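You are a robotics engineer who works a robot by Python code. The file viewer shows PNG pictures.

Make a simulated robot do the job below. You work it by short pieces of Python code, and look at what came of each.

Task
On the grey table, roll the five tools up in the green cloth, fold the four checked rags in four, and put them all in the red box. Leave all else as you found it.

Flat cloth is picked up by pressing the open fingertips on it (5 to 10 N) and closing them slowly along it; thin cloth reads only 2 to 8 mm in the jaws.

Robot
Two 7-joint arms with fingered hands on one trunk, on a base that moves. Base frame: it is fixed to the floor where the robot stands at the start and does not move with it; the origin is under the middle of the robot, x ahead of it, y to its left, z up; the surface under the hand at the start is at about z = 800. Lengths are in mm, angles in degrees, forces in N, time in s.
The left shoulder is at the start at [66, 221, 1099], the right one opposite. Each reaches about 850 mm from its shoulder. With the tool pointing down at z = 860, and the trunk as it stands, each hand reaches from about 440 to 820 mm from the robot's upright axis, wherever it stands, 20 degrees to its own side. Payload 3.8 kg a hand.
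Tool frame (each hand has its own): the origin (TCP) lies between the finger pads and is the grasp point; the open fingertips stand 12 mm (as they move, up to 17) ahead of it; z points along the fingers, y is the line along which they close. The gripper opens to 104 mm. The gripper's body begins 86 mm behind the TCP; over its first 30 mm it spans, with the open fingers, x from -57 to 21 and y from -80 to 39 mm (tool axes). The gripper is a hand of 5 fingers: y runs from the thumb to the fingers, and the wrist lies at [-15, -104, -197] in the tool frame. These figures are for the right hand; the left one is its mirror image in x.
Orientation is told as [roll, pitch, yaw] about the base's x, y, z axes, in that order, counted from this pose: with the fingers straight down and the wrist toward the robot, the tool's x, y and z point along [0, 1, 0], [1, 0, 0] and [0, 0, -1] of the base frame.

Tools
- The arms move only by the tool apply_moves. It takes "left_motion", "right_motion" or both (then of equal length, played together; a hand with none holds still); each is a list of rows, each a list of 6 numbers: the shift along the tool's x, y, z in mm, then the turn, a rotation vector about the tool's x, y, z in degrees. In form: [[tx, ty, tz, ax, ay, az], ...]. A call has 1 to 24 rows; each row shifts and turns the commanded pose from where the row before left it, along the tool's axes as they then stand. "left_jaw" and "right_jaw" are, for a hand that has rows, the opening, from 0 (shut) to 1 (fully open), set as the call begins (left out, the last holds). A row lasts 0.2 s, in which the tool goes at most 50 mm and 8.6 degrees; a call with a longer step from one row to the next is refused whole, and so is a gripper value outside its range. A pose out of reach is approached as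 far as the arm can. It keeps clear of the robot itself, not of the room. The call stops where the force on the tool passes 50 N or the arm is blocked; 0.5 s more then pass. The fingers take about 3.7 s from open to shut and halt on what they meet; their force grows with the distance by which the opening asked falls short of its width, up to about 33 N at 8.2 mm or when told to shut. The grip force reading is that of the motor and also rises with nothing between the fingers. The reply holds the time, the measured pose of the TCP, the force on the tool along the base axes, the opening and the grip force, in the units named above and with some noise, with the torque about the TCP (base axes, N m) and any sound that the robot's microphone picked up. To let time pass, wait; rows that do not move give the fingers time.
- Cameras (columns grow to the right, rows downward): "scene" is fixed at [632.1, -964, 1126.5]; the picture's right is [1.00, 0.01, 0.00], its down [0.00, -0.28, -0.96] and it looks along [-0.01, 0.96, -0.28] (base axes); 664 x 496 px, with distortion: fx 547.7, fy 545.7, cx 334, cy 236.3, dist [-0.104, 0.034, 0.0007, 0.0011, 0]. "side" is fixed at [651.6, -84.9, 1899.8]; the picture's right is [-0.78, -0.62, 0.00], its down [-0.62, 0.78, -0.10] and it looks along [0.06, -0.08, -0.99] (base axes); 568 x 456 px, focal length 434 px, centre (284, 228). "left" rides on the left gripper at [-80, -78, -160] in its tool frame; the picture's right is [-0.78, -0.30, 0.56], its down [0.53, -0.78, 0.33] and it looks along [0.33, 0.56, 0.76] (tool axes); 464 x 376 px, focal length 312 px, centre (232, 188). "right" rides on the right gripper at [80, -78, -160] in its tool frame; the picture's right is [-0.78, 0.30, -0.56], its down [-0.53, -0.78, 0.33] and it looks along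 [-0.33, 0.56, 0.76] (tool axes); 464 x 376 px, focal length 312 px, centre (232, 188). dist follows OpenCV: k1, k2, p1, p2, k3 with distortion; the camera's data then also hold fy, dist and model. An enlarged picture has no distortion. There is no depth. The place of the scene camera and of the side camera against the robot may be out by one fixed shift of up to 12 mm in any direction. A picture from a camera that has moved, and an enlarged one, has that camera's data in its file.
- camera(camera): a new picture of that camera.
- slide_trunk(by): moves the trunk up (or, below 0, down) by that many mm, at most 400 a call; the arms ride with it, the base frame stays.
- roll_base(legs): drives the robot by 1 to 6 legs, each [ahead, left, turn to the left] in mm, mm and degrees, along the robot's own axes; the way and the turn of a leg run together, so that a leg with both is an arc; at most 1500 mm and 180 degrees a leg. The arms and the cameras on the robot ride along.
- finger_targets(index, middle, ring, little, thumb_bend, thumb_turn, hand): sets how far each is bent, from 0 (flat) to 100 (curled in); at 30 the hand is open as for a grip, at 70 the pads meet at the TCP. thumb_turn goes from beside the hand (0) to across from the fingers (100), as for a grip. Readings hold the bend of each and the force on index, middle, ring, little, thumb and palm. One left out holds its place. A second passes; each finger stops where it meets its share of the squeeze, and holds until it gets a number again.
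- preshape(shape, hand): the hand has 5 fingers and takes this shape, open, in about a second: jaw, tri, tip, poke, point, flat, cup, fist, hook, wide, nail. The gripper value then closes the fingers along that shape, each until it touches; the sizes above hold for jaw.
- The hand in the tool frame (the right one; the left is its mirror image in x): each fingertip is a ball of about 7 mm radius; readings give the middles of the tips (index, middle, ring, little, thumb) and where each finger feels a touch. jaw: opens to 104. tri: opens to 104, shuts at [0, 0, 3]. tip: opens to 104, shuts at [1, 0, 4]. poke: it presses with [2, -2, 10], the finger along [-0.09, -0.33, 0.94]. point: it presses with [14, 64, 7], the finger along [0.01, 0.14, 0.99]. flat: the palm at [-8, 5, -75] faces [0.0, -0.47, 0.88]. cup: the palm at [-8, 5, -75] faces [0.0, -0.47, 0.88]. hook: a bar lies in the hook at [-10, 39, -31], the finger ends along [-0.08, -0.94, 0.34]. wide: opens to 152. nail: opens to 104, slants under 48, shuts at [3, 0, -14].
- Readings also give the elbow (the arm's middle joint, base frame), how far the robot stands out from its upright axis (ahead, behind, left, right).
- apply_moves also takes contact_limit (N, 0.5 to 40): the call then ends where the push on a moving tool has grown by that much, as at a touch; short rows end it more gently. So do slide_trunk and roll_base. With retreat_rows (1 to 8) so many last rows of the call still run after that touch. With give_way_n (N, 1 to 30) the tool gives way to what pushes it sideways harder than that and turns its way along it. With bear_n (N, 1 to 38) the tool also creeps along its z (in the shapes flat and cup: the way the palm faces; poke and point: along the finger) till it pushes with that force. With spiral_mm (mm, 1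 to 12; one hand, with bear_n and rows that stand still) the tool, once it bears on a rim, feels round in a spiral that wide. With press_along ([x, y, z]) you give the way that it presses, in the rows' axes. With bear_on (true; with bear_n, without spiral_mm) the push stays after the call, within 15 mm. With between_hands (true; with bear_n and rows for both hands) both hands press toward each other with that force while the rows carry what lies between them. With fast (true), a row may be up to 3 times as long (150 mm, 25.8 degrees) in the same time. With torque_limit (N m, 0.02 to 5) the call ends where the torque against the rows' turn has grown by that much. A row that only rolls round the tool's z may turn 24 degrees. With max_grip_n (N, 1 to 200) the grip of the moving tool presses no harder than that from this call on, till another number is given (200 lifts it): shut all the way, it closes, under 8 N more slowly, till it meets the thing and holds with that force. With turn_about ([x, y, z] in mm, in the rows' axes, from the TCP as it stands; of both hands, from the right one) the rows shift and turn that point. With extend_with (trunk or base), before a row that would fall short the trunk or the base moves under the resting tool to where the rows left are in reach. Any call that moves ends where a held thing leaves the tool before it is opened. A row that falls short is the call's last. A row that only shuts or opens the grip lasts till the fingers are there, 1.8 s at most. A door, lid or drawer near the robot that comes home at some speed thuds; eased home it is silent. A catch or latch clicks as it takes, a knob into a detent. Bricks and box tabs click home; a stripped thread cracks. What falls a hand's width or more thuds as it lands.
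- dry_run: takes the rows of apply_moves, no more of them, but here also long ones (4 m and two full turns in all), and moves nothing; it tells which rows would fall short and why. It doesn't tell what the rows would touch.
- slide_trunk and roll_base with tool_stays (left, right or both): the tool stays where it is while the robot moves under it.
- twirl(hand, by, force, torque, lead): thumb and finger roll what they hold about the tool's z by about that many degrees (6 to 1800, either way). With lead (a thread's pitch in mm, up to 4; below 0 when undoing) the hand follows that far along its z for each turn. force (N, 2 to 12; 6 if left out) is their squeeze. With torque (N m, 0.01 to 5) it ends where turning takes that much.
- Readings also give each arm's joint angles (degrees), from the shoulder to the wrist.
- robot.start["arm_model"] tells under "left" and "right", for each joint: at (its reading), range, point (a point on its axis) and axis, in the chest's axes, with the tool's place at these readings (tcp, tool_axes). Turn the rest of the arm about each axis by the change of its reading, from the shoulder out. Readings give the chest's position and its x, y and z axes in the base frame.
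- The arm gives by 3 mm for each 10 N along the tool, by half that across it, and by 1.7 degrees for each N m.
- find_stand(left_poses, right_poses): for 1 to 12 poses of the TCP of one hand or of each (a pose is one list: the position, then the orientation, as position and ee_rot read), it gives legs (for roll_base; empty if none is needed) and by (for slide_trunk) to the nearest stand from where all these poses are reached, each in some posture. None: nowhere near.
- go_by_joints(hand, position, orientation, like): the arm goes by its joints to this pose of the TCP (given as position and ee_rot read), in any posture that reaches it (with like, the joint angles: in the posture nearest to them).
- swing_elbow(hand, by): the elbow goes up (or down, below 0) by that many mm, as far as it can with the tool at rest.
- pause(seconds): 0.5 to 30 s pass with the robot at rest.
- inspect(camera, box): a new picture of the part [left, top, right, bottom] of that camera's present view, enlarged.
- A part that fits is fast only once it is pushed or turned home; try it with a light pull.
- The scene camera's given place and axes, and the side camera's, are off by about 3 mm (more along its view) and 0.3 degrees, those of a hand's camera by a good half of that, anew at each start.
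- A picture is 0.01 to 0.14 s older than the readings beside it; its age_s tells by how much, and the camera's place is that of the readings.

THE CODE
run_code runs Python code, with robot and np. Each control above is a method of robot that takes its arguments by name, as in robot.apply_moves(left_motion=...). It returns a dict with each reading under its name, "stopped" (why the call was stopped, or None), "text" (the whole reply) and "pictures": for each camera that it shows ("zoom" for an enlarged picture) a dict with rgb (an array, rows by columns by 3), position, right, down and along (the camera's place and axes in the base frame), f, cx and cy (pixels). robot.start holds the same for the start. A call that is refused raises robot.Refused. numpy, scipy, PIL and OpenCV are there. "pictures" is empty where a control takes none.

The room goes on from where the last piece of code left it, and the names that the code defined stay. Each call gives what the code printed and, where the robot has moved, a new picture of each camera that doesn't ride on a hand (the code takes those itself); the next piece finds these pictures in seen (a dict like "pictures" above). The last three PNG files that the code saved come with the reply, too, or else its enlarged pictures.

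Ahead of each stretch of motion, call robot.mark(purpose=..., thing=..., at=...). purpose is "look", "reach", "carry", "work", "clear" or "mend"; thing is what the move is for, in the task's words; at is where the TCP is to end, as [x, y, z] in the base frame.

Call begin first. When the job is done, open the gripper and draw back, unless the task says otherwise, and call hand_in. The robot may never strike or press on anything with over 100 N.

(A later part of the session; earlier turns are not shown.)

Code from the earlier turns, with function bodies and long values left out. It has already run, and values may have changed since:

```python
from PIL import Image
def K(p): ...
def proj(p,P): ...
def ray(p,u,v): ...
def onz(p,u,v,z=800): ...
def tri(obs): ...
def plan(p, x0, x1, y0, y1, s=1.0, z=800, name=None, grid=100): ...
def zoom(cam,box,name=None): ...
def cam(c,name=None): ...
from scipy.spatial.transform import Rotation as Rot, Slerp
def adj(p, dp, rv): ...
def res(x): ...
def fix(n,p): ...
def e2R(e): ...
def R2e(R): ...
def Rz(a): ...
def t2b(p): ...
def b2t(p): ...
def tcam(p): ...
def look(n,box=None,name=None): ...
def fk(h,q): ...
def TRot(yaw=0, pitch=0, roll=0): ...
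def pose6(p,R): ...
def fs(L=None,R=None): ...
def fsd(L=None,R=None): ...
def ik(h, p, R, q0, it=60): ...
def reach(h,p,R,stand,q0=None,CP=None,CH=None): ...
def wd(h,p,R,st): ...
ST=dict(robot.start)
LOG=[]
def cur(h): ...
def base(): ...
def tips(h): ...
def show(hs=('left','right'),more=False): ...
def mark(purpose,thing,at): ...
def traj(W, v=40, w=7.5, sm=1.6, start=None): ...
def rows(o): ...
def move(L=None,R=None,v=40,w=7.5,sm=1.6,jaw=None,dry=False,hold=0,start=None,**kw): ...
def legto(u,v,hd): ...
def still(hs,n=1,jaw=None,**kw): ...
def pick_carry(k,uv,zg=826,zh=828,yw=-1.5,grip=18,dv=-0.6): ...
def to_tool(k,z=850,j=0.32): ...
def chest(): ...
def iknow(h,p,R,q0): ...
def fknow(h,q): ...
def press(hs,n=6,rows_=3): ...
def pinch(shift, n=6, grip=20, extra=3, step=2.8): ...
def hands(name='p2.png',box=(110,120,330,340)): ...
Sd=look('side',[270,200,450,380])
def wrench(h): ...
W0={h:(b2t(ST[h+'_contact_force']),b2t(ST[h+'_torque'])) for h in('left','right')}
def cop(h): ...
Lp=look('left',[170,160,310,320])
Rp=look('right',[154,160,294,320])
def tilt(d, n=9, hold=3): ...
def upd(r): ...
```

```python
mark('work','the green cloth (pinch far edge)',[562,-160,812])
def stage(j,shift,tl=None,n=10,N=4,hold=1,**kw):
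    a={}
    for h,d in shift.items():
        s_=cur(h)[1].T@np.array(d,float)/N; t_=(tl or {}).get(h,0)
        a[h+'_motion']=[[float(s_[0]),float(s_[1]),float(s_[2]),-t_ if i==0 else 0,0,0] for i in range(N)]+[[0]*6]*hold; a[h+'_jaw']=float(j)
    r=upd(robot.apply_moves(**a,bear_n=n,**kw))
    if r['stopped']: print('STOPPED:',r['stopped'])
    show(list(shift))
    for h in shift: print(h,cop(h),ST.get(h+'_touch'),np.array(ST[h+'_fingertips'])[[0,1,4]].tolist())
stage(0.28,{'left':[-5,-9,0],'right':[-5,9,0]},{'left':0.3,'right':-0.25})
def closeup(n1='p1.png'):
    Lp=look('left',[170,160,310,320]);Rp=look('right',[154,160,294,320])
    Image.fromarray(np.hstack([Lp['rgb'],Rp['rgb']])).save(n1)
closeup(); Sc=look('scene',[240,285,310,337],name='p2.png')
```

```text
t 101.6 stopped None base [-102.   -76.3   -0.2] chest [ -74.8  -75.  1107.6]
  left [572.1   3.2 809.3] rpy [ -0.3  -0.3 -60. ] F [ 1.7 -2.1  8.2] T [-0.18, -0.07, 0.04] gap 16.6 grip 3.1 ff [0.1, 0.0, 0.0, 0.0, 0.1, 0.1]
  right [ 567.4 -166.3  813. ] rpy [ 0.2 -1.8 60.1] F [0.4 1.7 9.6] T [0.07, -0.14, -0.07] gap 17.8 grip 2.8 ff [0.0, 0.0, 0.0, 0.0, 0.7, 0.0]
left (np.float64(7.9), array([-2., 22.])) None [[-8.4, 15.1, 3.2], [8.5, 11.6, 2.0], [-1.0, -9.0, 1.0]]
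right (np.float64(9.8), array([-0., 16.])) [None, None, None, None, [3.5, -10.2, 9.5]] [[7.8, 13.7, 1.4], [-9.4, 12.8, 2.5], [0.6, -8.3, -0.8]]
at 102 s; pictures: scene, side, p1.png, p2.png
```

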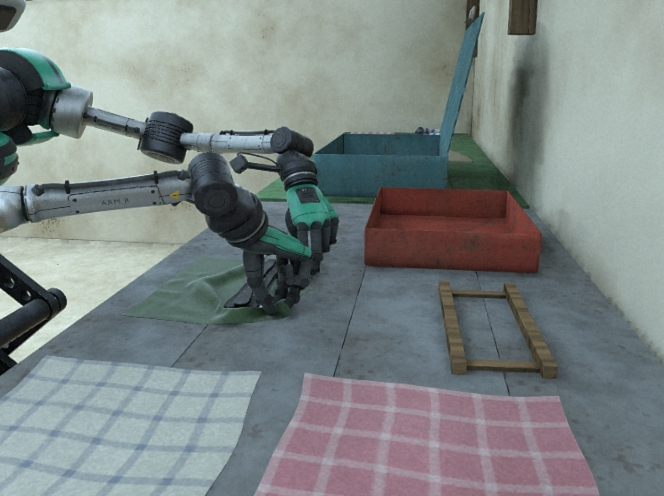

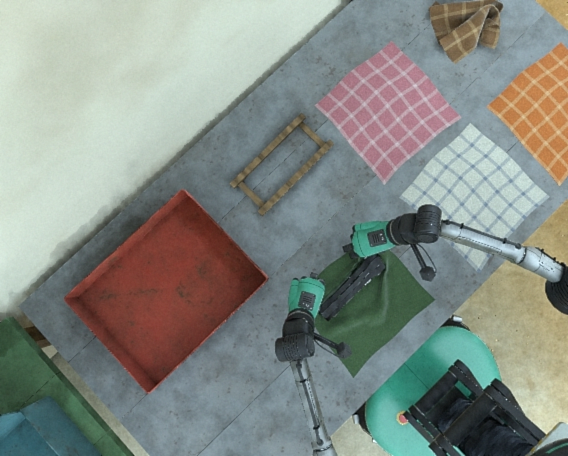

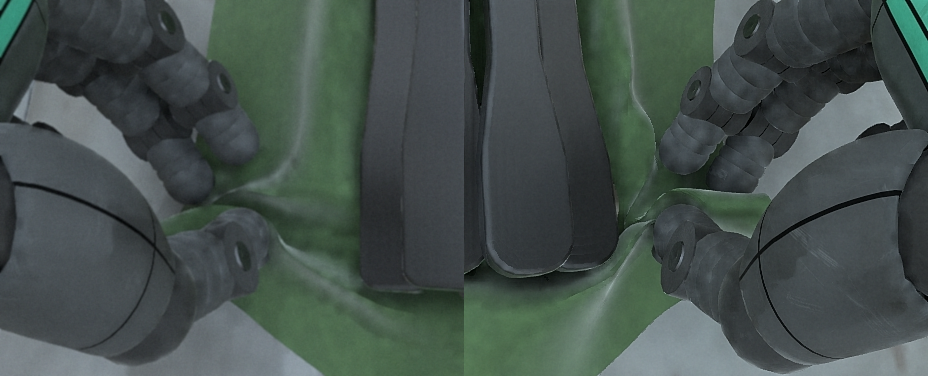

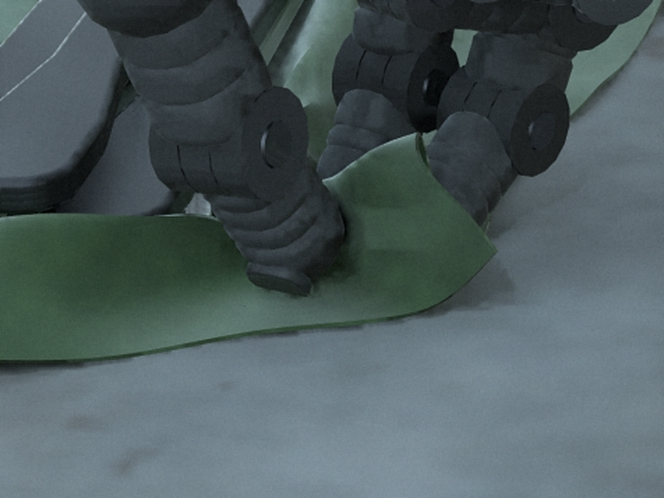

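```python
stage(0,{'left':[-1,-1,0],'right':[-1,1,0]},n=7,N=3,hold=3,max_grip_n=20)
closeup(); Sc=look('scene',[240,285,310,337],name='p2.png')
Sd=look('side',[270,200,450,380]); plan(Sd,320,640,-250,100,2.5,z=806,name='p3.png',grid=20);
```

```text
t 103.9 stopped None base [-102.   -76.3   -0.2] chest [ -74.3  -74.9 1107.8]
  left [571.6   3.5 809.5] rpy [ -0.4  -0.2 -59.9] F [ 1.3 -0.7  7.4] T [-0.13, 0.0, 0.03] gap 4.2 grip 19.8 ff [0.0, 0.0, 0.0, 0.0, 0.0, 0.1]
  right [ 566.6 -164.4  814.2] rpy [ 0.2 -1.8 60. ] F [1.3 2.2 8.4] T [0.13, -0.09, -0.07] gap 5.7 grip 20.0 ff [0.9, 0.0, 0.0, 0.1, 0.0, 0.0]
left (np.float64(7.1), array([-7., 14.])) None [[-9.1, 7.4, 2.8], [9.6, 4.6, 1.5], [-2.2, 3.2, -2.1]]
right (np.float64(8.6), array([ 8., 22.])) [[6.3, 10.6, 12.4], None, None, None, None] [[8.7, 9.1, 3.2], [-10.2, 7.9, 2.3], [1.0, -0.8, -0.7]]
at 105 s; pictures: scene, side, p1.png, p2.png, p3.png
```

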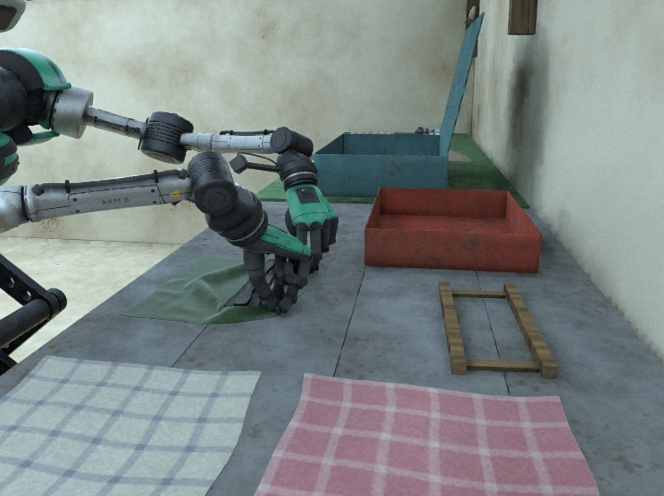

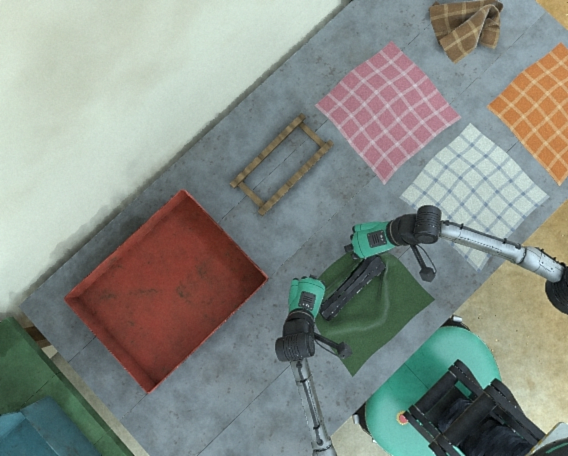

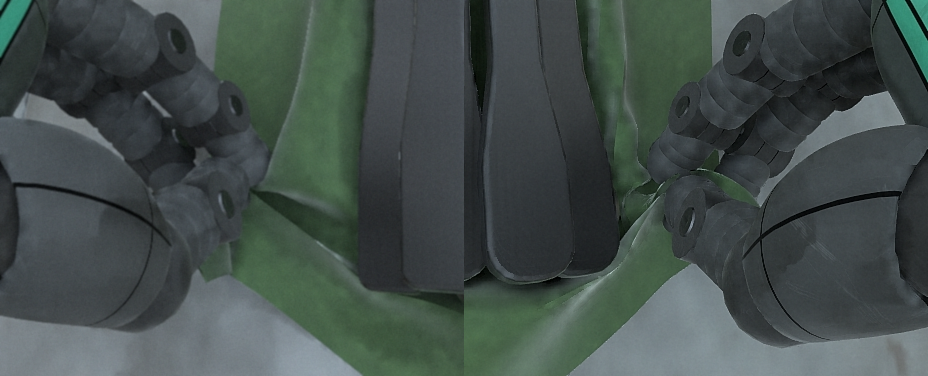

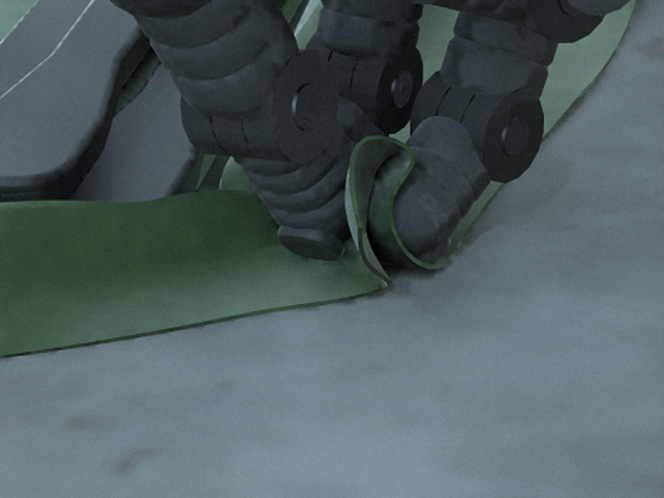

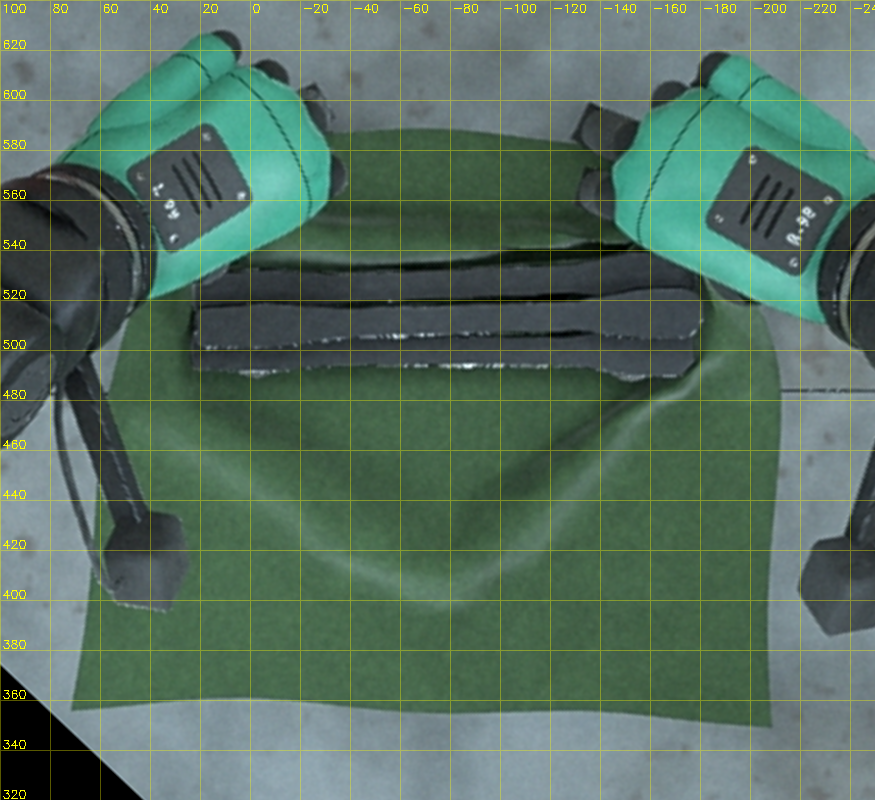

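```python
mark('work','roll the tools up in the green cloth',[505,-165,842])
move(L=[([566,4,832],TRot(-60)),([545,4,844],None),([512,4,840],None)],R=[([563,-165,836],TRot(60)),([545,-165,848],None),([512,-165,844],None)],v=14); show()
Lp=look('left');Rp=look('right');Image.fromarray(np.hstack([Lp['rgb'],Rp['rgb']])).save('p1.png')
Sc=look('scene',[170,230,320,342],name='p2.png')
Sd=look('side',[270,200,450,380]); plan(Sd,320,640,-250,100,2.5,z=815,name='p3.png',grid=20);
```

```text
t 107.0 stopped None base [-102.   -76.3   -0.2] chest [ -72.7  -74.9 1107.7]
  left [512.    4.7 834.8] rpy [  0.2   0.6 -59.9] F [ 0.1  0.  -0.2] T [-0.04, -0.01, 0.0] gap 2.3 grip 19.9 ff [0.1, 0.0, 0.0, 0.0, 0.0, 0.0]
  right [ 512.2 -167.4  838.2] rpy [ 0.1  1.2 60.3] F [-0.6  0.3 -0.1] T [-0.01, -0.1, -0.04] gap 4.5 grip 19.8 ff [0.1, 0.1, 0.0, 0.0, 0.0, 0.0]
at 108 s; pictures: scene, side, p1.png, p2.png, p3.png
```

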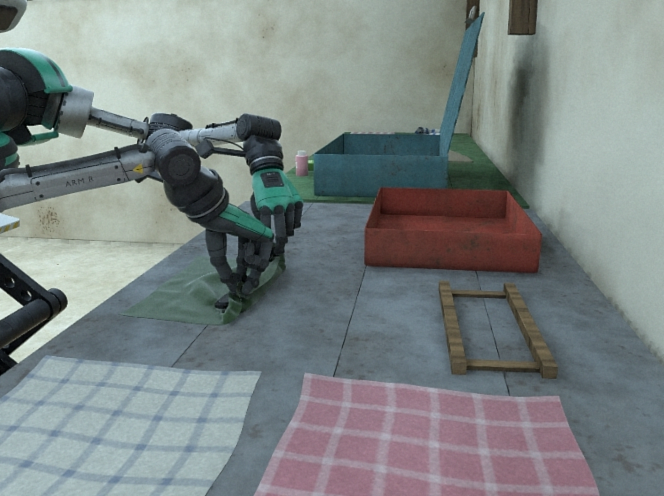

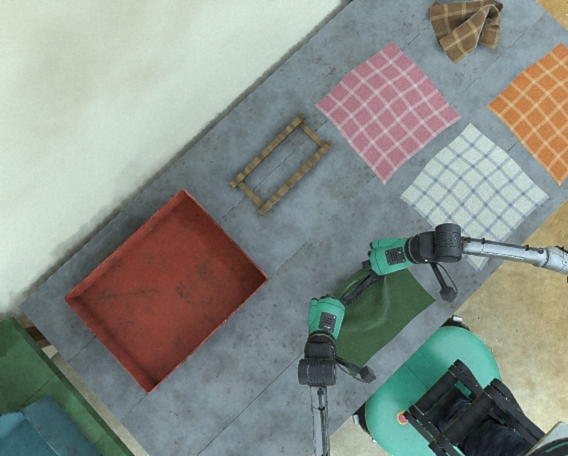

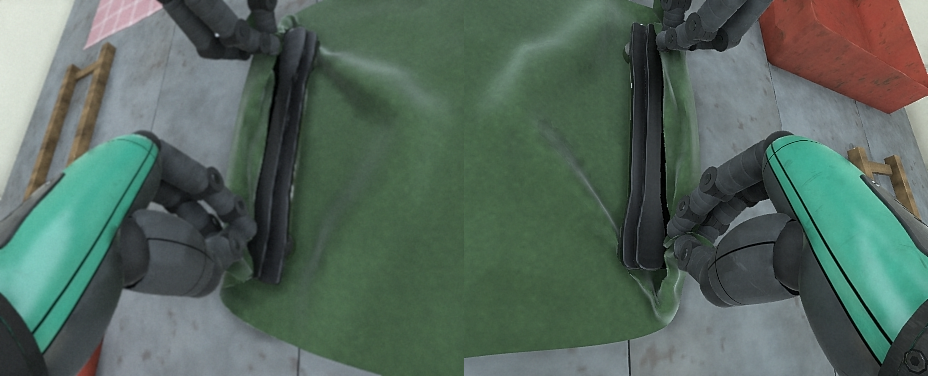

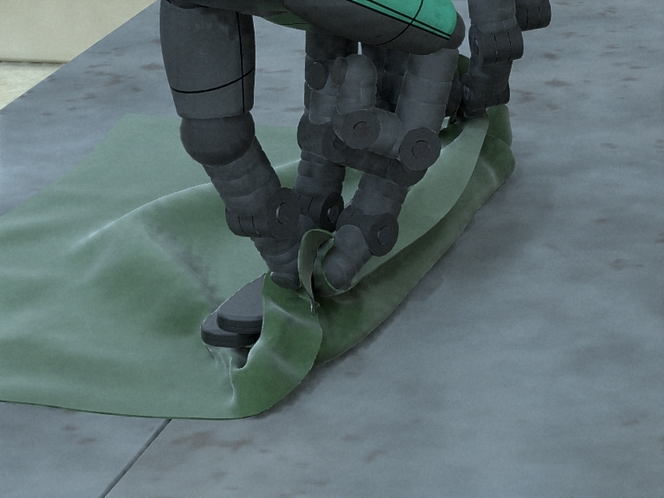

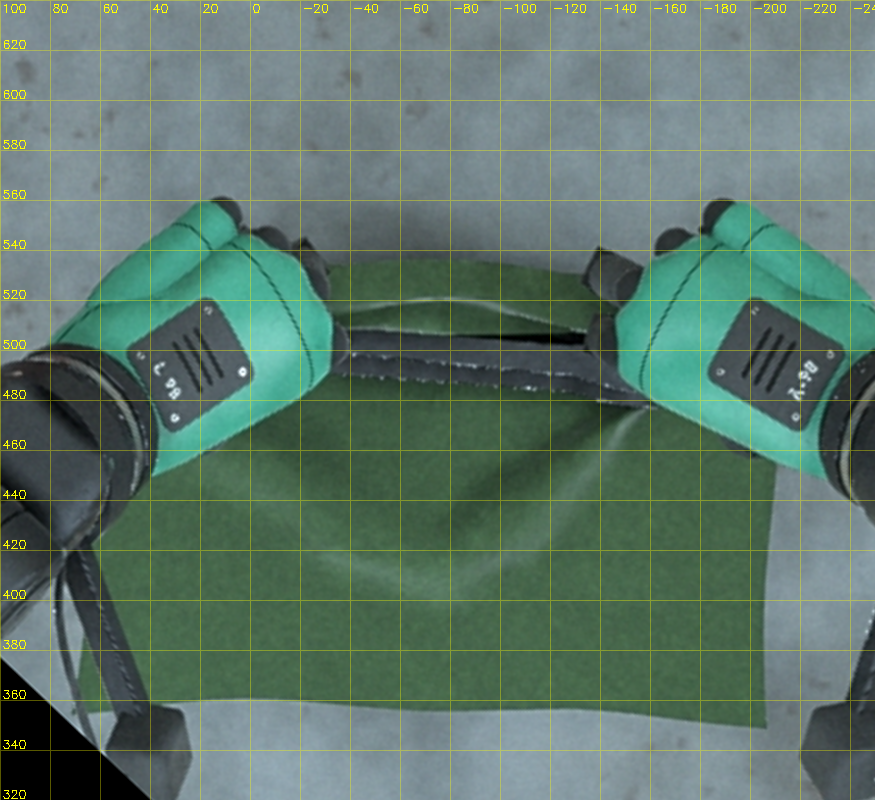

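```python
def Ry(a): return Rot.from_euler('y',a,degrees=True).as_matrix()
def Rx(a): return Rot.from_euler('x',a,degrees=True).as_matrix()
W=dict(L=[([498,5,840],Ry(-22)@TRot(-60)),([484,6,832],Ry(-42)@TRot(-60))],R=[([497,-167,843],Ry(-22)@TRot(60)),([482,-168,835],Ry(-42)@TRot(60))])
t=move(**W,v=10,w=6,dry=True)
if 'short' not in t: move(**W,v=10,w=6); show()
Lp=look('left');Rp=look('right');Image.fromarray(np.hstack([Lp['rgb'],Rp['rgb']])).save('p1.png')
Sc=look('scene',[150,230,300,342],name='p2.png')
Sd=look('side',[270,200,450,380]); plan(Sd,320,640,-250,100,2.5,z=815,name='p3.png',grid=20);
```

```text
9 rows: ['every row is in reach']
t 109.8 stopped None base [-102.   -76.3   -0.2] chest [ -72.8  -74.9 1107.6]
  left [484.2   6.  831.8] rpy [ 37.6 -19.5 -67. ] F [-1.2  0.6  0.6] T [-0.03, -0.03, 0.03] gap 2.3 grip 20.2 ff [0.1, 0.0, 0.0, 0.0, 0.1, 0.0]
  right [ 481.3 -168.1  835. ] rpy [-38.2 -19.9  66.8] F [-0.3  1.   0.7] T [-0.07, -0.03, -0.1] gap 4.4 grip 19.9 ff [0.2, 0.0, 0.1, 0.0, 0.1, 0.0]
at 113 s; pictures: scene, side, p1.png, p2.png, p3.png
```

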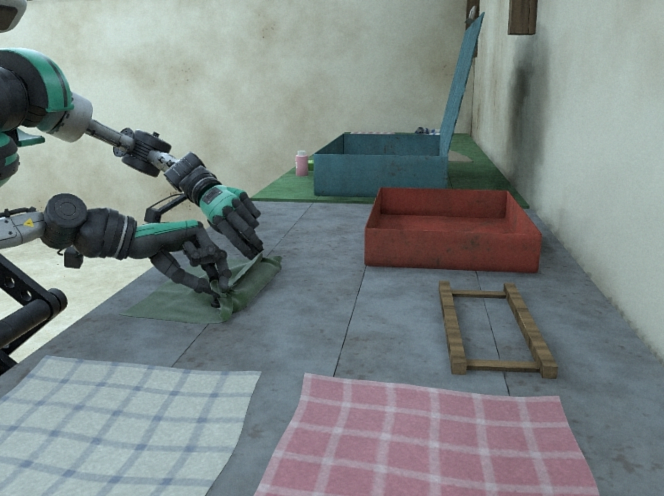

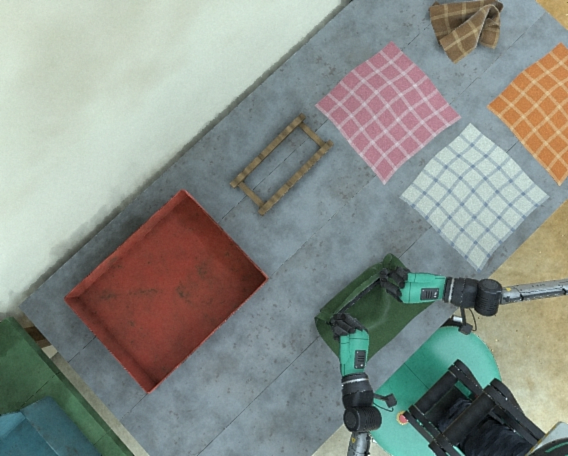

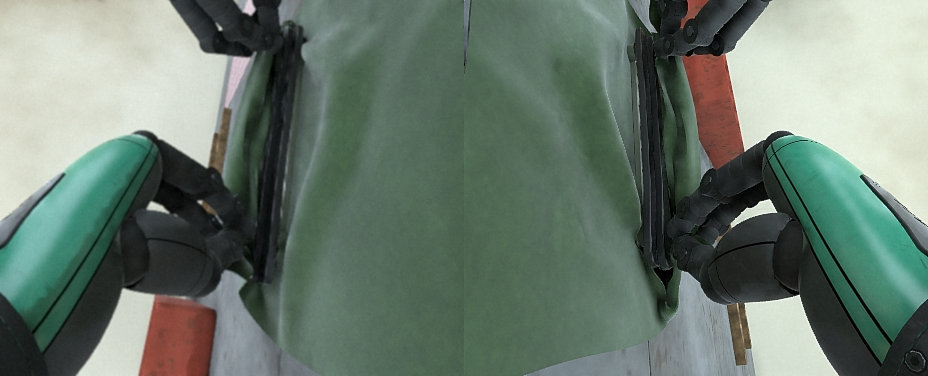

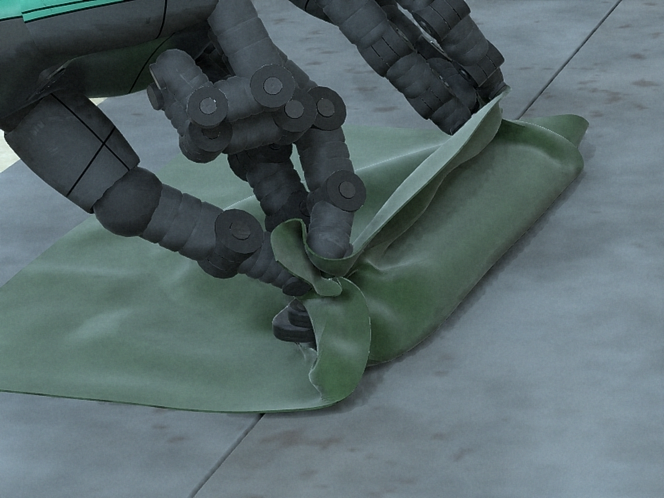

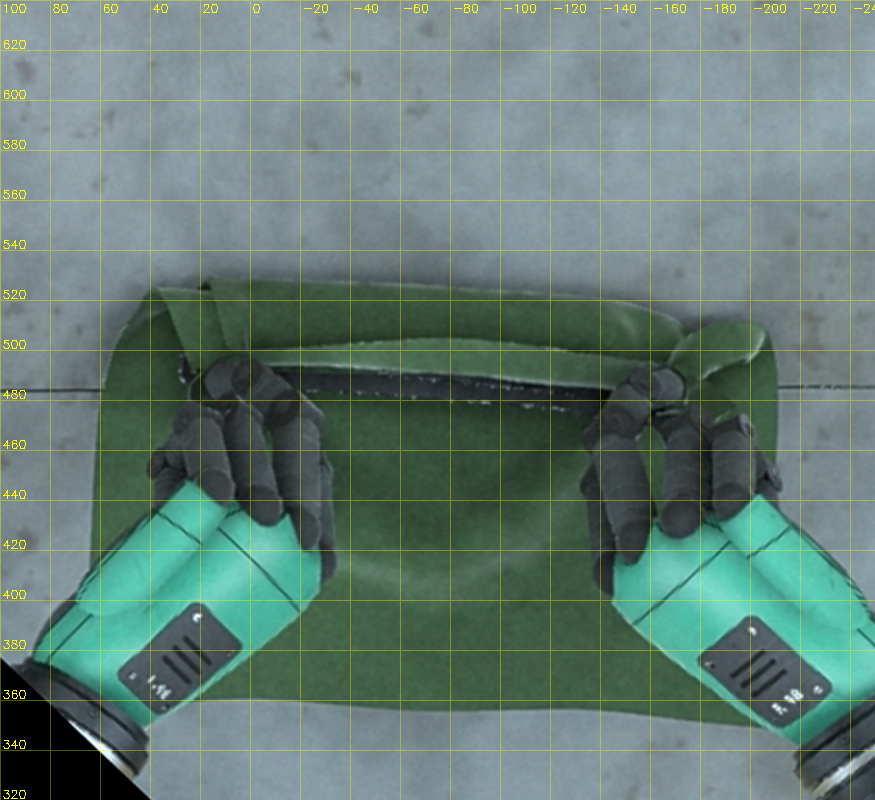

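```python
move(L=[([471,8,829],None),([461,9,824],None)],R=[([473,-169,833],None),([466,-170,828],None)],v=7); show()
mark('clear','the green cloth (flap)',[430,-178,850])
still(['left','right'],1,jaw=0.22)
move(L=[([440,14,830],None),([415,18,858],Ry(-25)@TRot(-60))],R=[([445,-175,834],None),([415,-180,862],Ry(-25)@TRot(60))],v=14,jaw=0.36); show()
Lp=look('left');Rp=look('right');Image.fromarray(np.hstack([Lp['rgb'],Rp['rgb']])).save('p1.png')
Sc=look('scene',[150,230,300,342],name='p2.png')
Sd=look('side',[270,200,450,380]); plan(Sd,320,640,-250,100,2.5,z=815,name='p3.png',grid=20);
```

```text
t 115.2 stopped None base [-102.   -76.3   -0.2] chest [ -73.   -74.9 1107.5]
  left [460.7   8.5 824. ] rpy [ 37.6 -19.5 -67. ] F [-0.9 -0.4  0.9] T [-0.04, -0.03, 0.0] gap 2.3 grip 19.7 ff [0.0, 0.0, 0.1, 0.0, 0.1, 0.1]
  right [ 465.8 -169.5  828.1] rpy [-38.1 -19.9  66.8] F [-0.5  2.3  1.4] T [-0.06, -0.08, -0.1] gap 0.9 grip 20.0 ff [0.0, 0.0, 0.0, 0.0, 0.0, 0.1]
t 119.2 stopped None base [-102.   -76.3   -0.2] chest [ -72.9  -75.  1107.6]
  left [414.2  18.  858. ] rpy [ 22.4 -12.2 -62.4] F [-0.6  0.7  0.2] T [-0.06, -0.05, 0.0] gap 37.4 grip 0.0 ff [0.1, 0.0, 0.1, 0.0, 0.0, 0.0]
  right [ 414.2 -179.8  861.9] rpy [-22.1 -12.4  62.6] F [-0.4  0.7  0.2] T [-0.1, -0.03, -0.08] gap 35.8 grip 0.1 ff [0.0, 0.1, 0.0, 0.0, 0.1, 0.1]
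at 119 s; pictures: scene, side, p1.png, p2.png, p3.png
```

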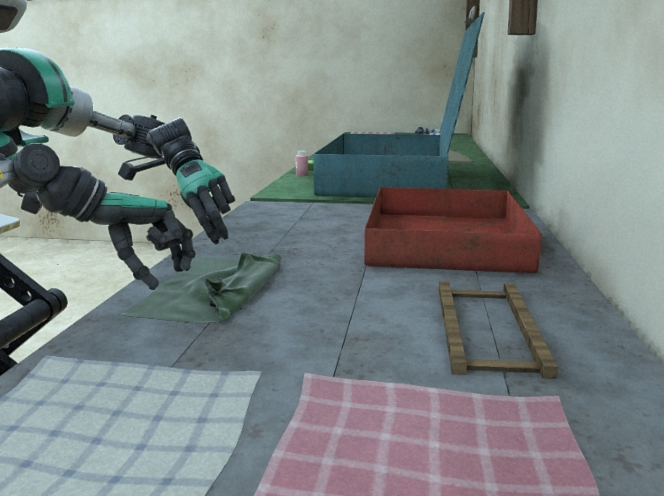

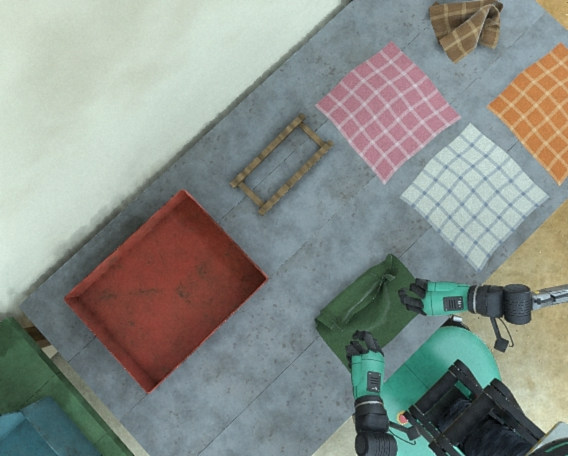

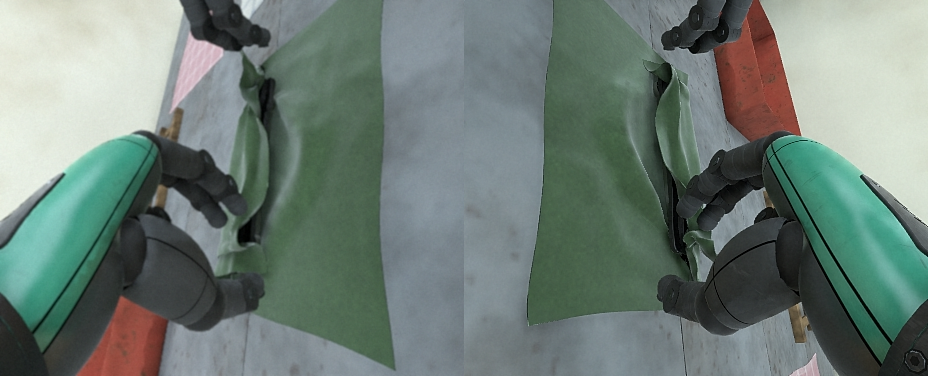

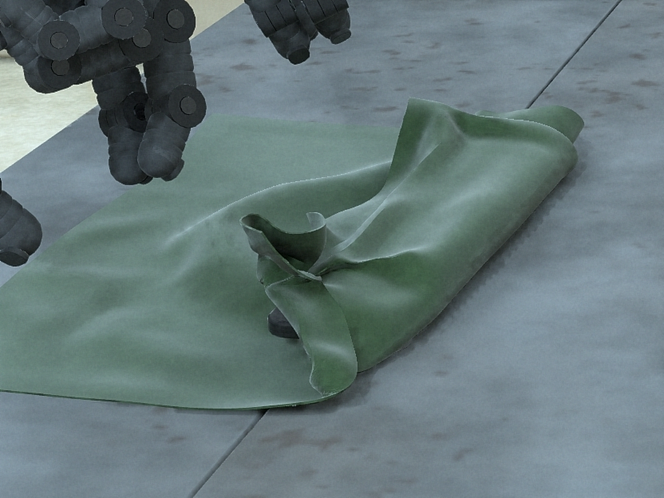

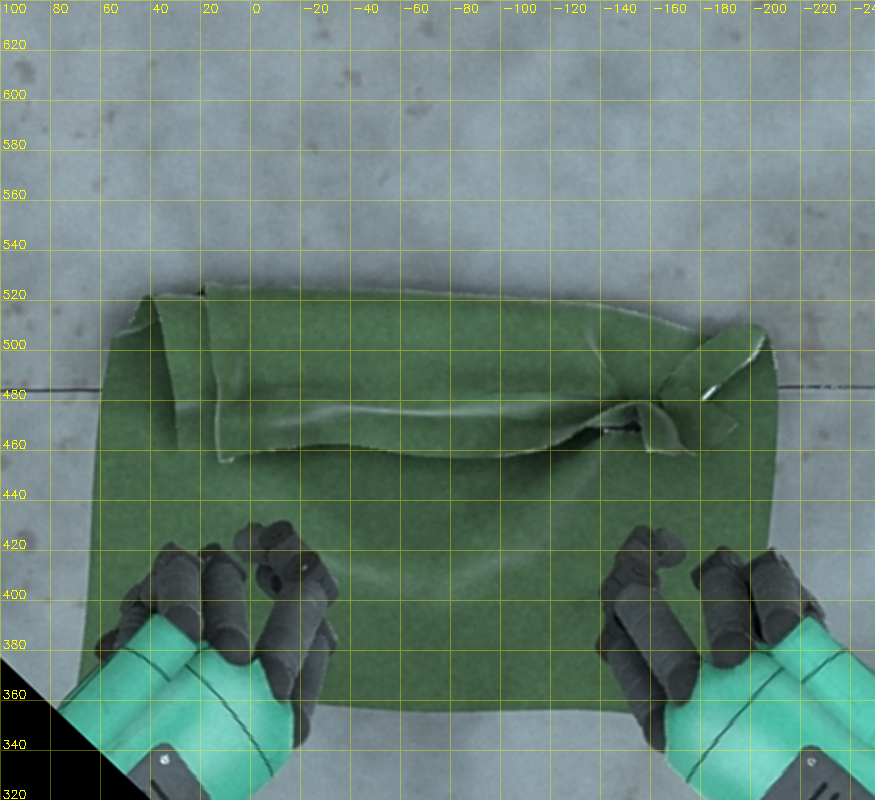

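```python
Sc=look('scene',[195,265,265,325],name='p1.png')
Sd=look('side',[355,245,420,300],name='p2.png')
Lp=look('left',[200,30,320,290]);Rp=look('right',[150,40,280,300]);Image.fromarray(np.hstack([Lp['rgb'],Rp['rgb']])).save('p3.png')
```

```text
at 119 s; pictures: p1.png, p2.png, p3.png
```

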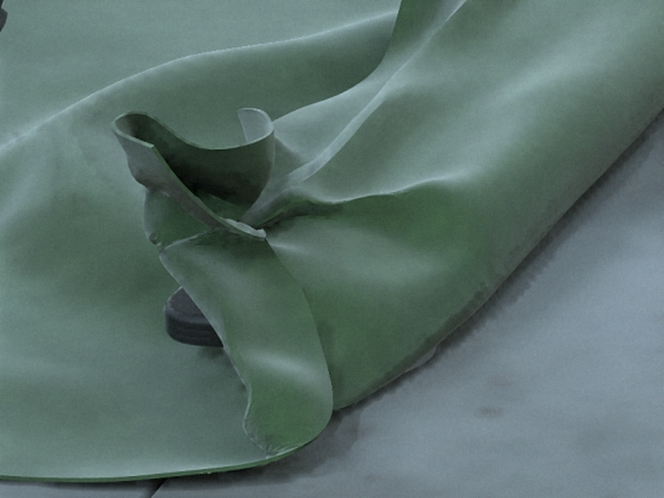

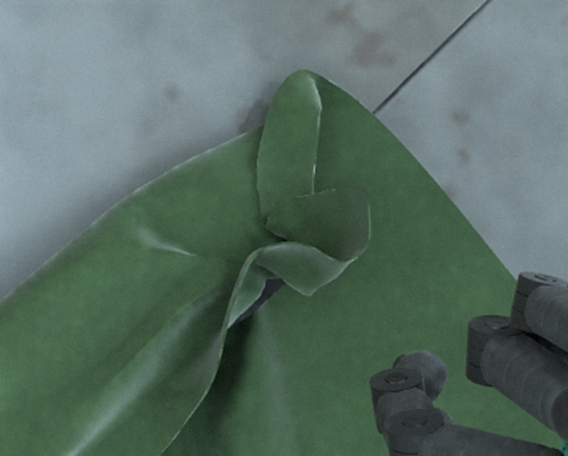

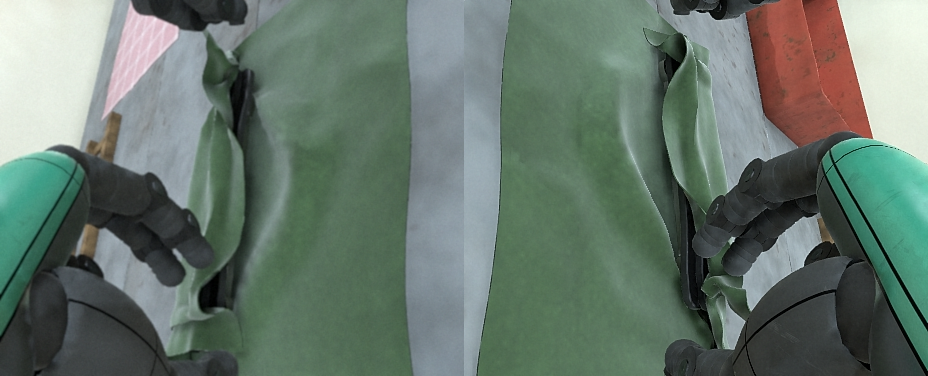

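```python
TILT={'left':-0.3,'right':1.0}; ZC={'left':811.,'right':815.}
def zero():
    for h in('left','right'): W0[h]=(b2t(ST[h+'_contact_force']),b2t(ST[h+'_torque']))
def level(hs,n=10,it=2):
    # press, read where the push acts, and return the tilt that is still wanted
    press(hs,n,4); tot={h:0 for h in hs}
    for k in range(it+1):
        d={};bad=False
        for h in hs:
            F,c=cop(h); half=(ST[h+'_fingertips'][0][1]-ST[h+'_fingertips'][4][1])/2
            d[h]=float(np.clip(c[1],-half,half)*F/1000*1.7)
            if abs(c[1])>0.8*half: d[h]+=np.sign(c[1])*0.55; bad=True
            if F<0.6*n: bad=True
            print('  level',h,F,c,'z',cur(h)[0][2].round(1),'tilt',round(d[h],2))
        for h in hs: tot[h]+=d[h]
        if not bad or k==it: break
        tilt(d,n,2)
    return d,tot
def cstart(hs):
    o={}
    for h in hs:
        p,R=cur(h); F=b2t(ST[h+'_contact_force'])-W0[h][0]; o[h]=(p-[0,0,0.68*max(F[2],0)],R)
    return o
mark('reach','the green cloth (near edge)',[381,-178,815])
RL=TRot(-20,TILT['left']);RR_=TRot(20,TILT['right'])
W=dict(L=[([390,36,835],RL),([388,38,ZC['left']+4],RL)],R=[([383,-178,839],RR_),([381,-178,ZC['right']+4],RR_)])
t=move(**W,v=[20,9],dry=True)
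if 'short' not in t:
    move(**W,v=[20,9],jaw=0.33); show(); zero()
    Lp=look('left');Rp=look('right')
    Image.fromarray(np.hstack([plan(Lp,320,480,-60,100,3,z=803,grid=20),plan(Rp,320,480,-240,-80,3,z=803,grid=20)])).save('p1.png')
    print(tips('left')[[0,1,4]],tips('right')[[0,1,4]])
```

```text
10 rows: ['every row is in reach']
t 121.6 stopped None base [-102.   -76.3   -0.2] chest [ -72.8  -74.8 1107.4]
  left [388.7  37.4 814.4] rpy [ -0.2   0.2 -20. ] F [0.1 0.2 0.2] T [-0.02, 0.02, -0.01] gap 34.8 grip 0.0 ff [0.0, 0.0, 0.0, 0.1, 0.0, 0.0]
  right [ 381.2 -178.1  819.1] rpy [ 0.  -0.8 20.1] F [-0.9  0.2  0. ] T [-0.02, -0.11, -0.04] gap 34.7 grip 0.0 ff [0.0, 0.0, 0.2, 0.1, 0.0, 0.1]
[[408.4  20.9 809.3]
 [414.9  37.7 809.7]
 [364.6  46.3 812. ]] [[ 400.9 -161.   815.3]
 [ 406.4 -177.9  815.4]
 [ 356.1 -186.6  815.9]]
at 122 s; pictures: scene, side, p1.png
```

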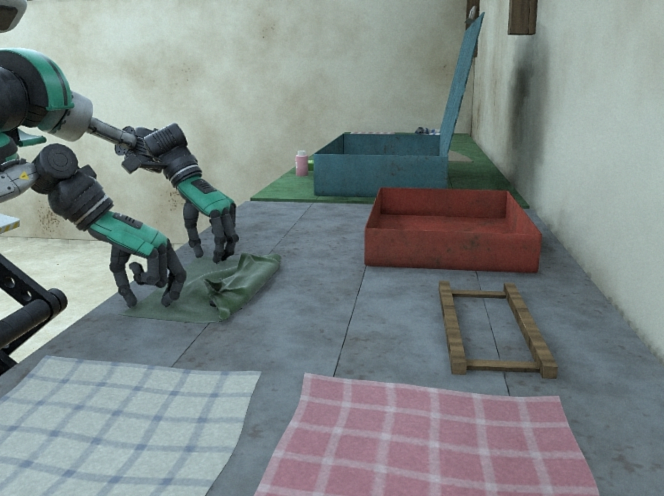

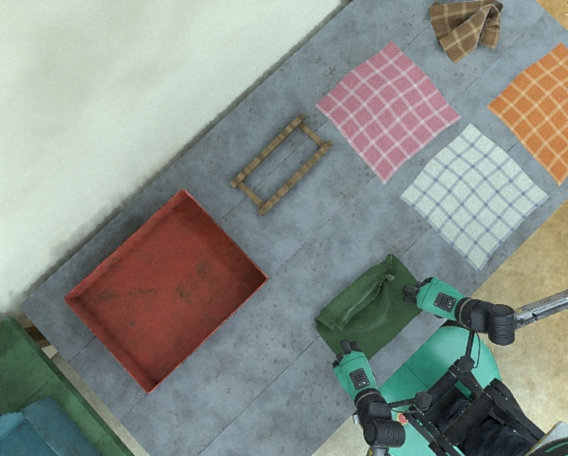

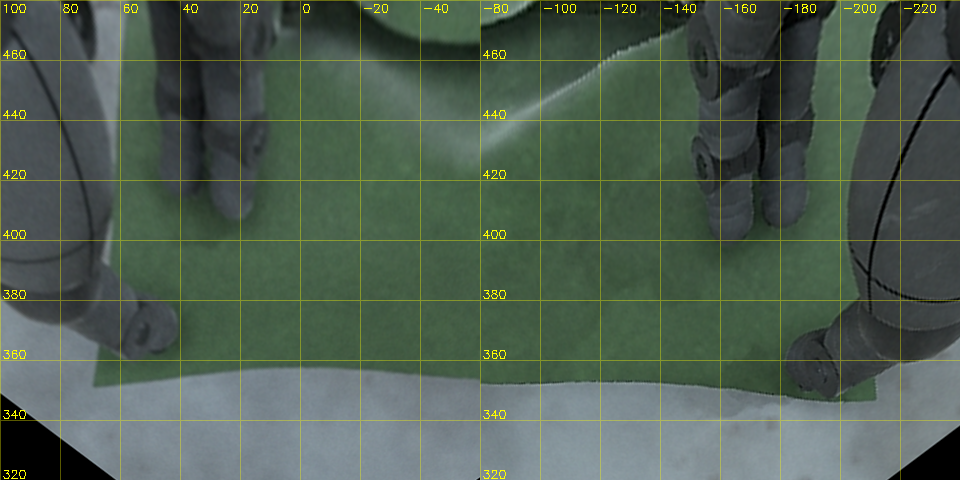

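```python
mark('work','the green cloth (pinch near edge)',[396,-174,813])
d,tot=level(['left','right'])
stage(0,{'left':[14,-4,0],'right':[14,4,0]},d,n=10,N=6,hold=3,max_grip_n=20); print(tot)
closeup(); Sc=look('scene',[120,260,220,335],name='p2.png')
```

```text
level left 12.2 [  1. -21.] z 810.2 tilt -0.99
  level right 10.8 [  2. -35.] z 814.2 tilt -1.0
  level left 9.9 [-0. 21.] z 810.5 tilt 0.9
  level right 11.0 [  5. -16.] z 814.6 tilt -0.3
  level left 8.2 [-12.  23.] z 808.6 tilt 0.78
  level right 9.8 [4. 7.] z 813.8 tilt 0.12
STOPPED: stopped in row 4 (left hand): the held thing left the tool; the commanded pose is now the measured one
t 127.2 stopped stopped in row 4 (left hand): the held thing left the tool; the commanded pose is now the measured one base [-102.   -76.3   -0.2] chest [ -73.3  -74.9 1107.2]
  left [395.7  35.8 810. ] rpy [ -0.4  -0.9 -19.9] F [-0.4  0.2  5.1] T [-0.04, 0.04, 0.0] gap 0.8 grip 0.1 ff [0.0, 0.0, 0.1, 0.0, 4.6, 0.1]
  right [ 388.5 -175.   814.6] rpy [ 0.3  0.2 19.9] F [-0.6  0.2  0.4] T [-0.02, -0.09, -0.04] gap 6.4 grip 0.1 ff [0.0, 0.1, 0.1, 0.1, 0.0, 0.0]
left (np.float64(4.9), array([-4., -3.])) [None, None, None, None, [-4.1, -9.3, 12.5]] [[-9.1, 8.7, 4.3], [8.9, 7.2, 4.4], [0.1, -6.7, 2.8]]
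right (np.float64(0.4), array([ 28., -35.])) None [[9.0, 9.4, 4.6], [-9.2, 6.9, 4.2], [0.1, -12.2, 3.8]]
{'left': np.float64(0.6930209999999999), 'right': np.float64(-1.183318)}
at 129 s; pictures: scene, side, p1.png, p2.png
```

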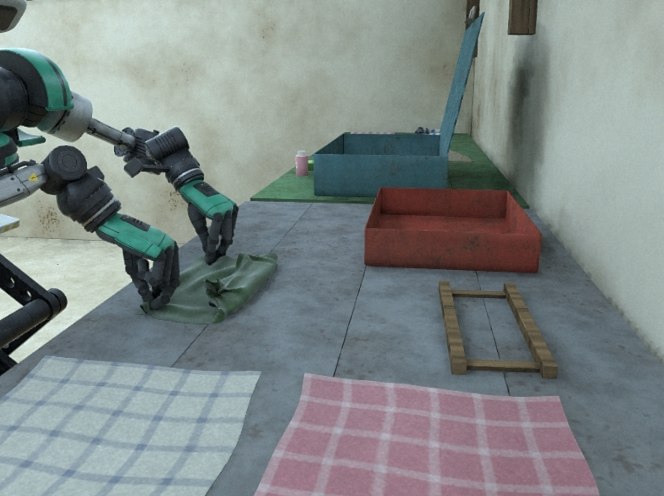

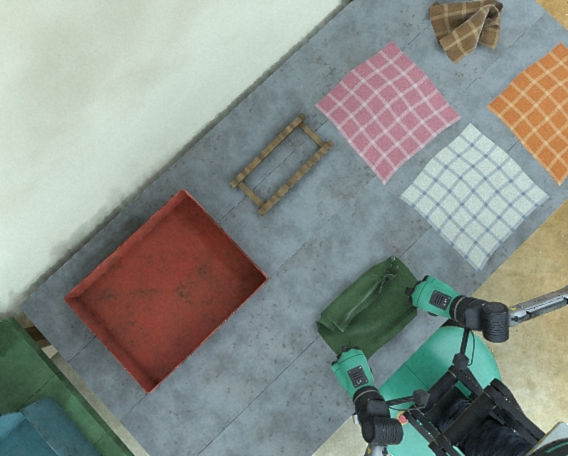

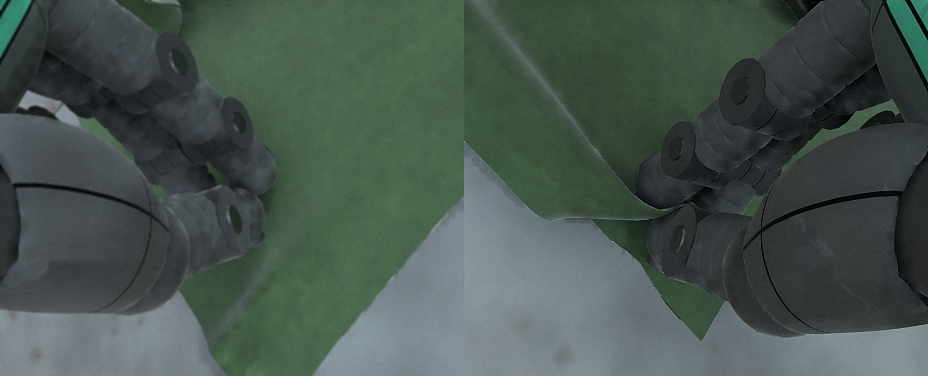

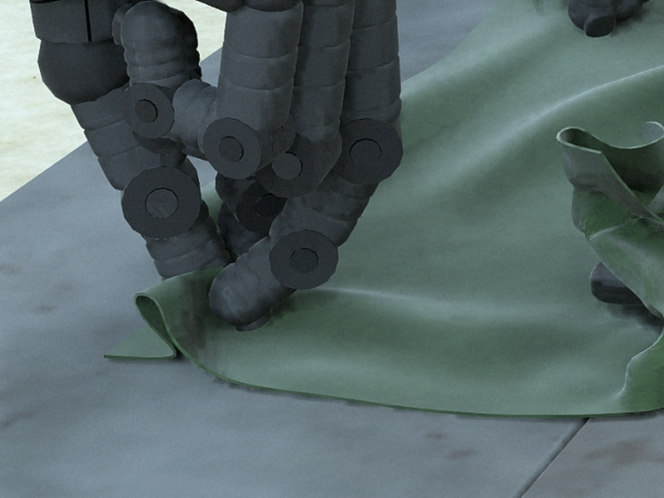

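```python
for e in LOG[-4:]:
    for h in('left','right'): print(e['t'],h,'gap',e[h+'_finger_gap'],'grip',e[h+'_gripper_force'],e[h+'_finger forces'],np.array(e[h+'_fingertips'])[[0,1,4]].tolist(),e.get(h+'_touch'))
still('right',3,jaw=0,max_grip_n=20); show(more=True)
closeup(); Sc=look('scene',[120,260,220,335],name='p2.png')
Lp=look('left');Rp=look('right')
Image.fromarray(np.hstack([plan(Lp,320,480,-60,100,3,z=803,grid=20),plan(Rp,320,480,-240,-80,3,z=803,grid=20)])).save('p3.png')
```

```text
122.9 left gap 34.1 grip 0.1 [0.0, 0.1, 0.1, 0.0, 5.7, 0.1] [[-8.8, 24.1, 5.0], [9.2, 24.5, 4.6], [0.1, -25.7, 2.5]] [None, None, None, None, [-2.6, -28.1, 12.5]]
122.9 right gap 35.5 grip 0.0 [0.0, 0.1, 0.0, 0.0, 3.0, 0.0] [[9.2, 24.3, 4.1], [-8.5, 23.7, 4.0], [0.1, -24.8, 2.6]] [None, None, None, None, [3.4, -28.5, 12.7]]
124.3 left gap 32.2 grip 0.2 [0.0, 0.0, 0.1, 0.0, 0.0, 0.0] [[-8.8, 24.1, 5.0], [9.2, 24.5, 4.6], [-1.0, -25.0, 2.3]] None
124.3 right gap 31.3 grip 0.0 [0.0, 0.1, 0.0, 0.1, 1.1, 0.1] [[9.2, 24.3, 4.1], [-8.7, 25.1, 4.2], [0.4, -25.9, 4.0]] [None, None, None, None, [2.5, -29.2, 12.8]]
125.6 left gap 27.3 grip 3.5 [0.1, 0.0, 0.0, 0.0, 0.2, 0.0] [[-7.5, 17.7, 3.6], [8.6, 18.1, 3.3], [-1.3, -14.6, 1.6]] None
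125.6 right gap 35.4 grip 0.1 [0.1, 0.1, 0.1, 0.0, 0.1, 0.0] [[8.6, 23.4, 2.9], [-9.4, 24.3, 3.2], [1.1, -24.3, 3.1]] None
127.2 left gap 0.8 grip 0.1 [0.0, 0.0, 0.1, 0.0, 4.6, 0.1] [[-9.1, 8.7, 4.3], [8.9, 7.2, 4.4], [0.1, -6.7, 2.8]] [None, None, None, None, [-4.1, -9.3, 12.5]]
127.2 right gap 6.4 grip 0.1 [0.0, 0.1, 0.1, 0.1, 0.0, 0.0] [[9.0, 9.4, 4.6], [-9.2, 6.9, 4.2], [0.1, -12.2, 3.8]] None
t 129.8 stopped None base [-102.   -76.3   -0.2] chest [ -73.7  -74.7 1107.4]
  left [395.1  35.9 809.5] rpy [ -0.4  -0.8 -19.9] F [-1.4  0.5  4.6] T [-0.04, 0.04, -0.01] gap 0.0 grip 19.9 ff [0.0, 0.0, 0.1, 0.0, 0.0, 0.1]
    tips [[-11.2, 1.2, 4.8], [9.6, -4.7, 1.3], [25.4, -3.6, -65.8], [37.1, -5.1, -71.6], [-1.3, 1.4, 3.4]] q [53.1, 50.8, -54.9, 122.5, 38.7, -71.2, 42.3] elbow [115.4 356.2 959.9]
  right [ 388.3 -174.8  815.4] rpy [ 0.2  0.2 19.9] F [-0.1  1.5  2.4] T [-0.08, -0.06, -0.05] gap 0.0 grip 19.9 ff [0.0, 0.0, 0.1, 0.0, 0.1, 0.1]
    tips [[10.4, -0.3, 2.9], [-8.9, 1.8, 5.0], [-24.9, -6.0, -65.9], [-37.0, -5.6, -71.6], [0.4, -7.4, 3.9]] q [56.5, 49.3, -57.8, 122.9, 39.4, -73.6, 44.3] elbow [ 124.7 -501.2  964.3]
at 130 s; pictures: scene, side, p1.png, p2.png, p3.png
```

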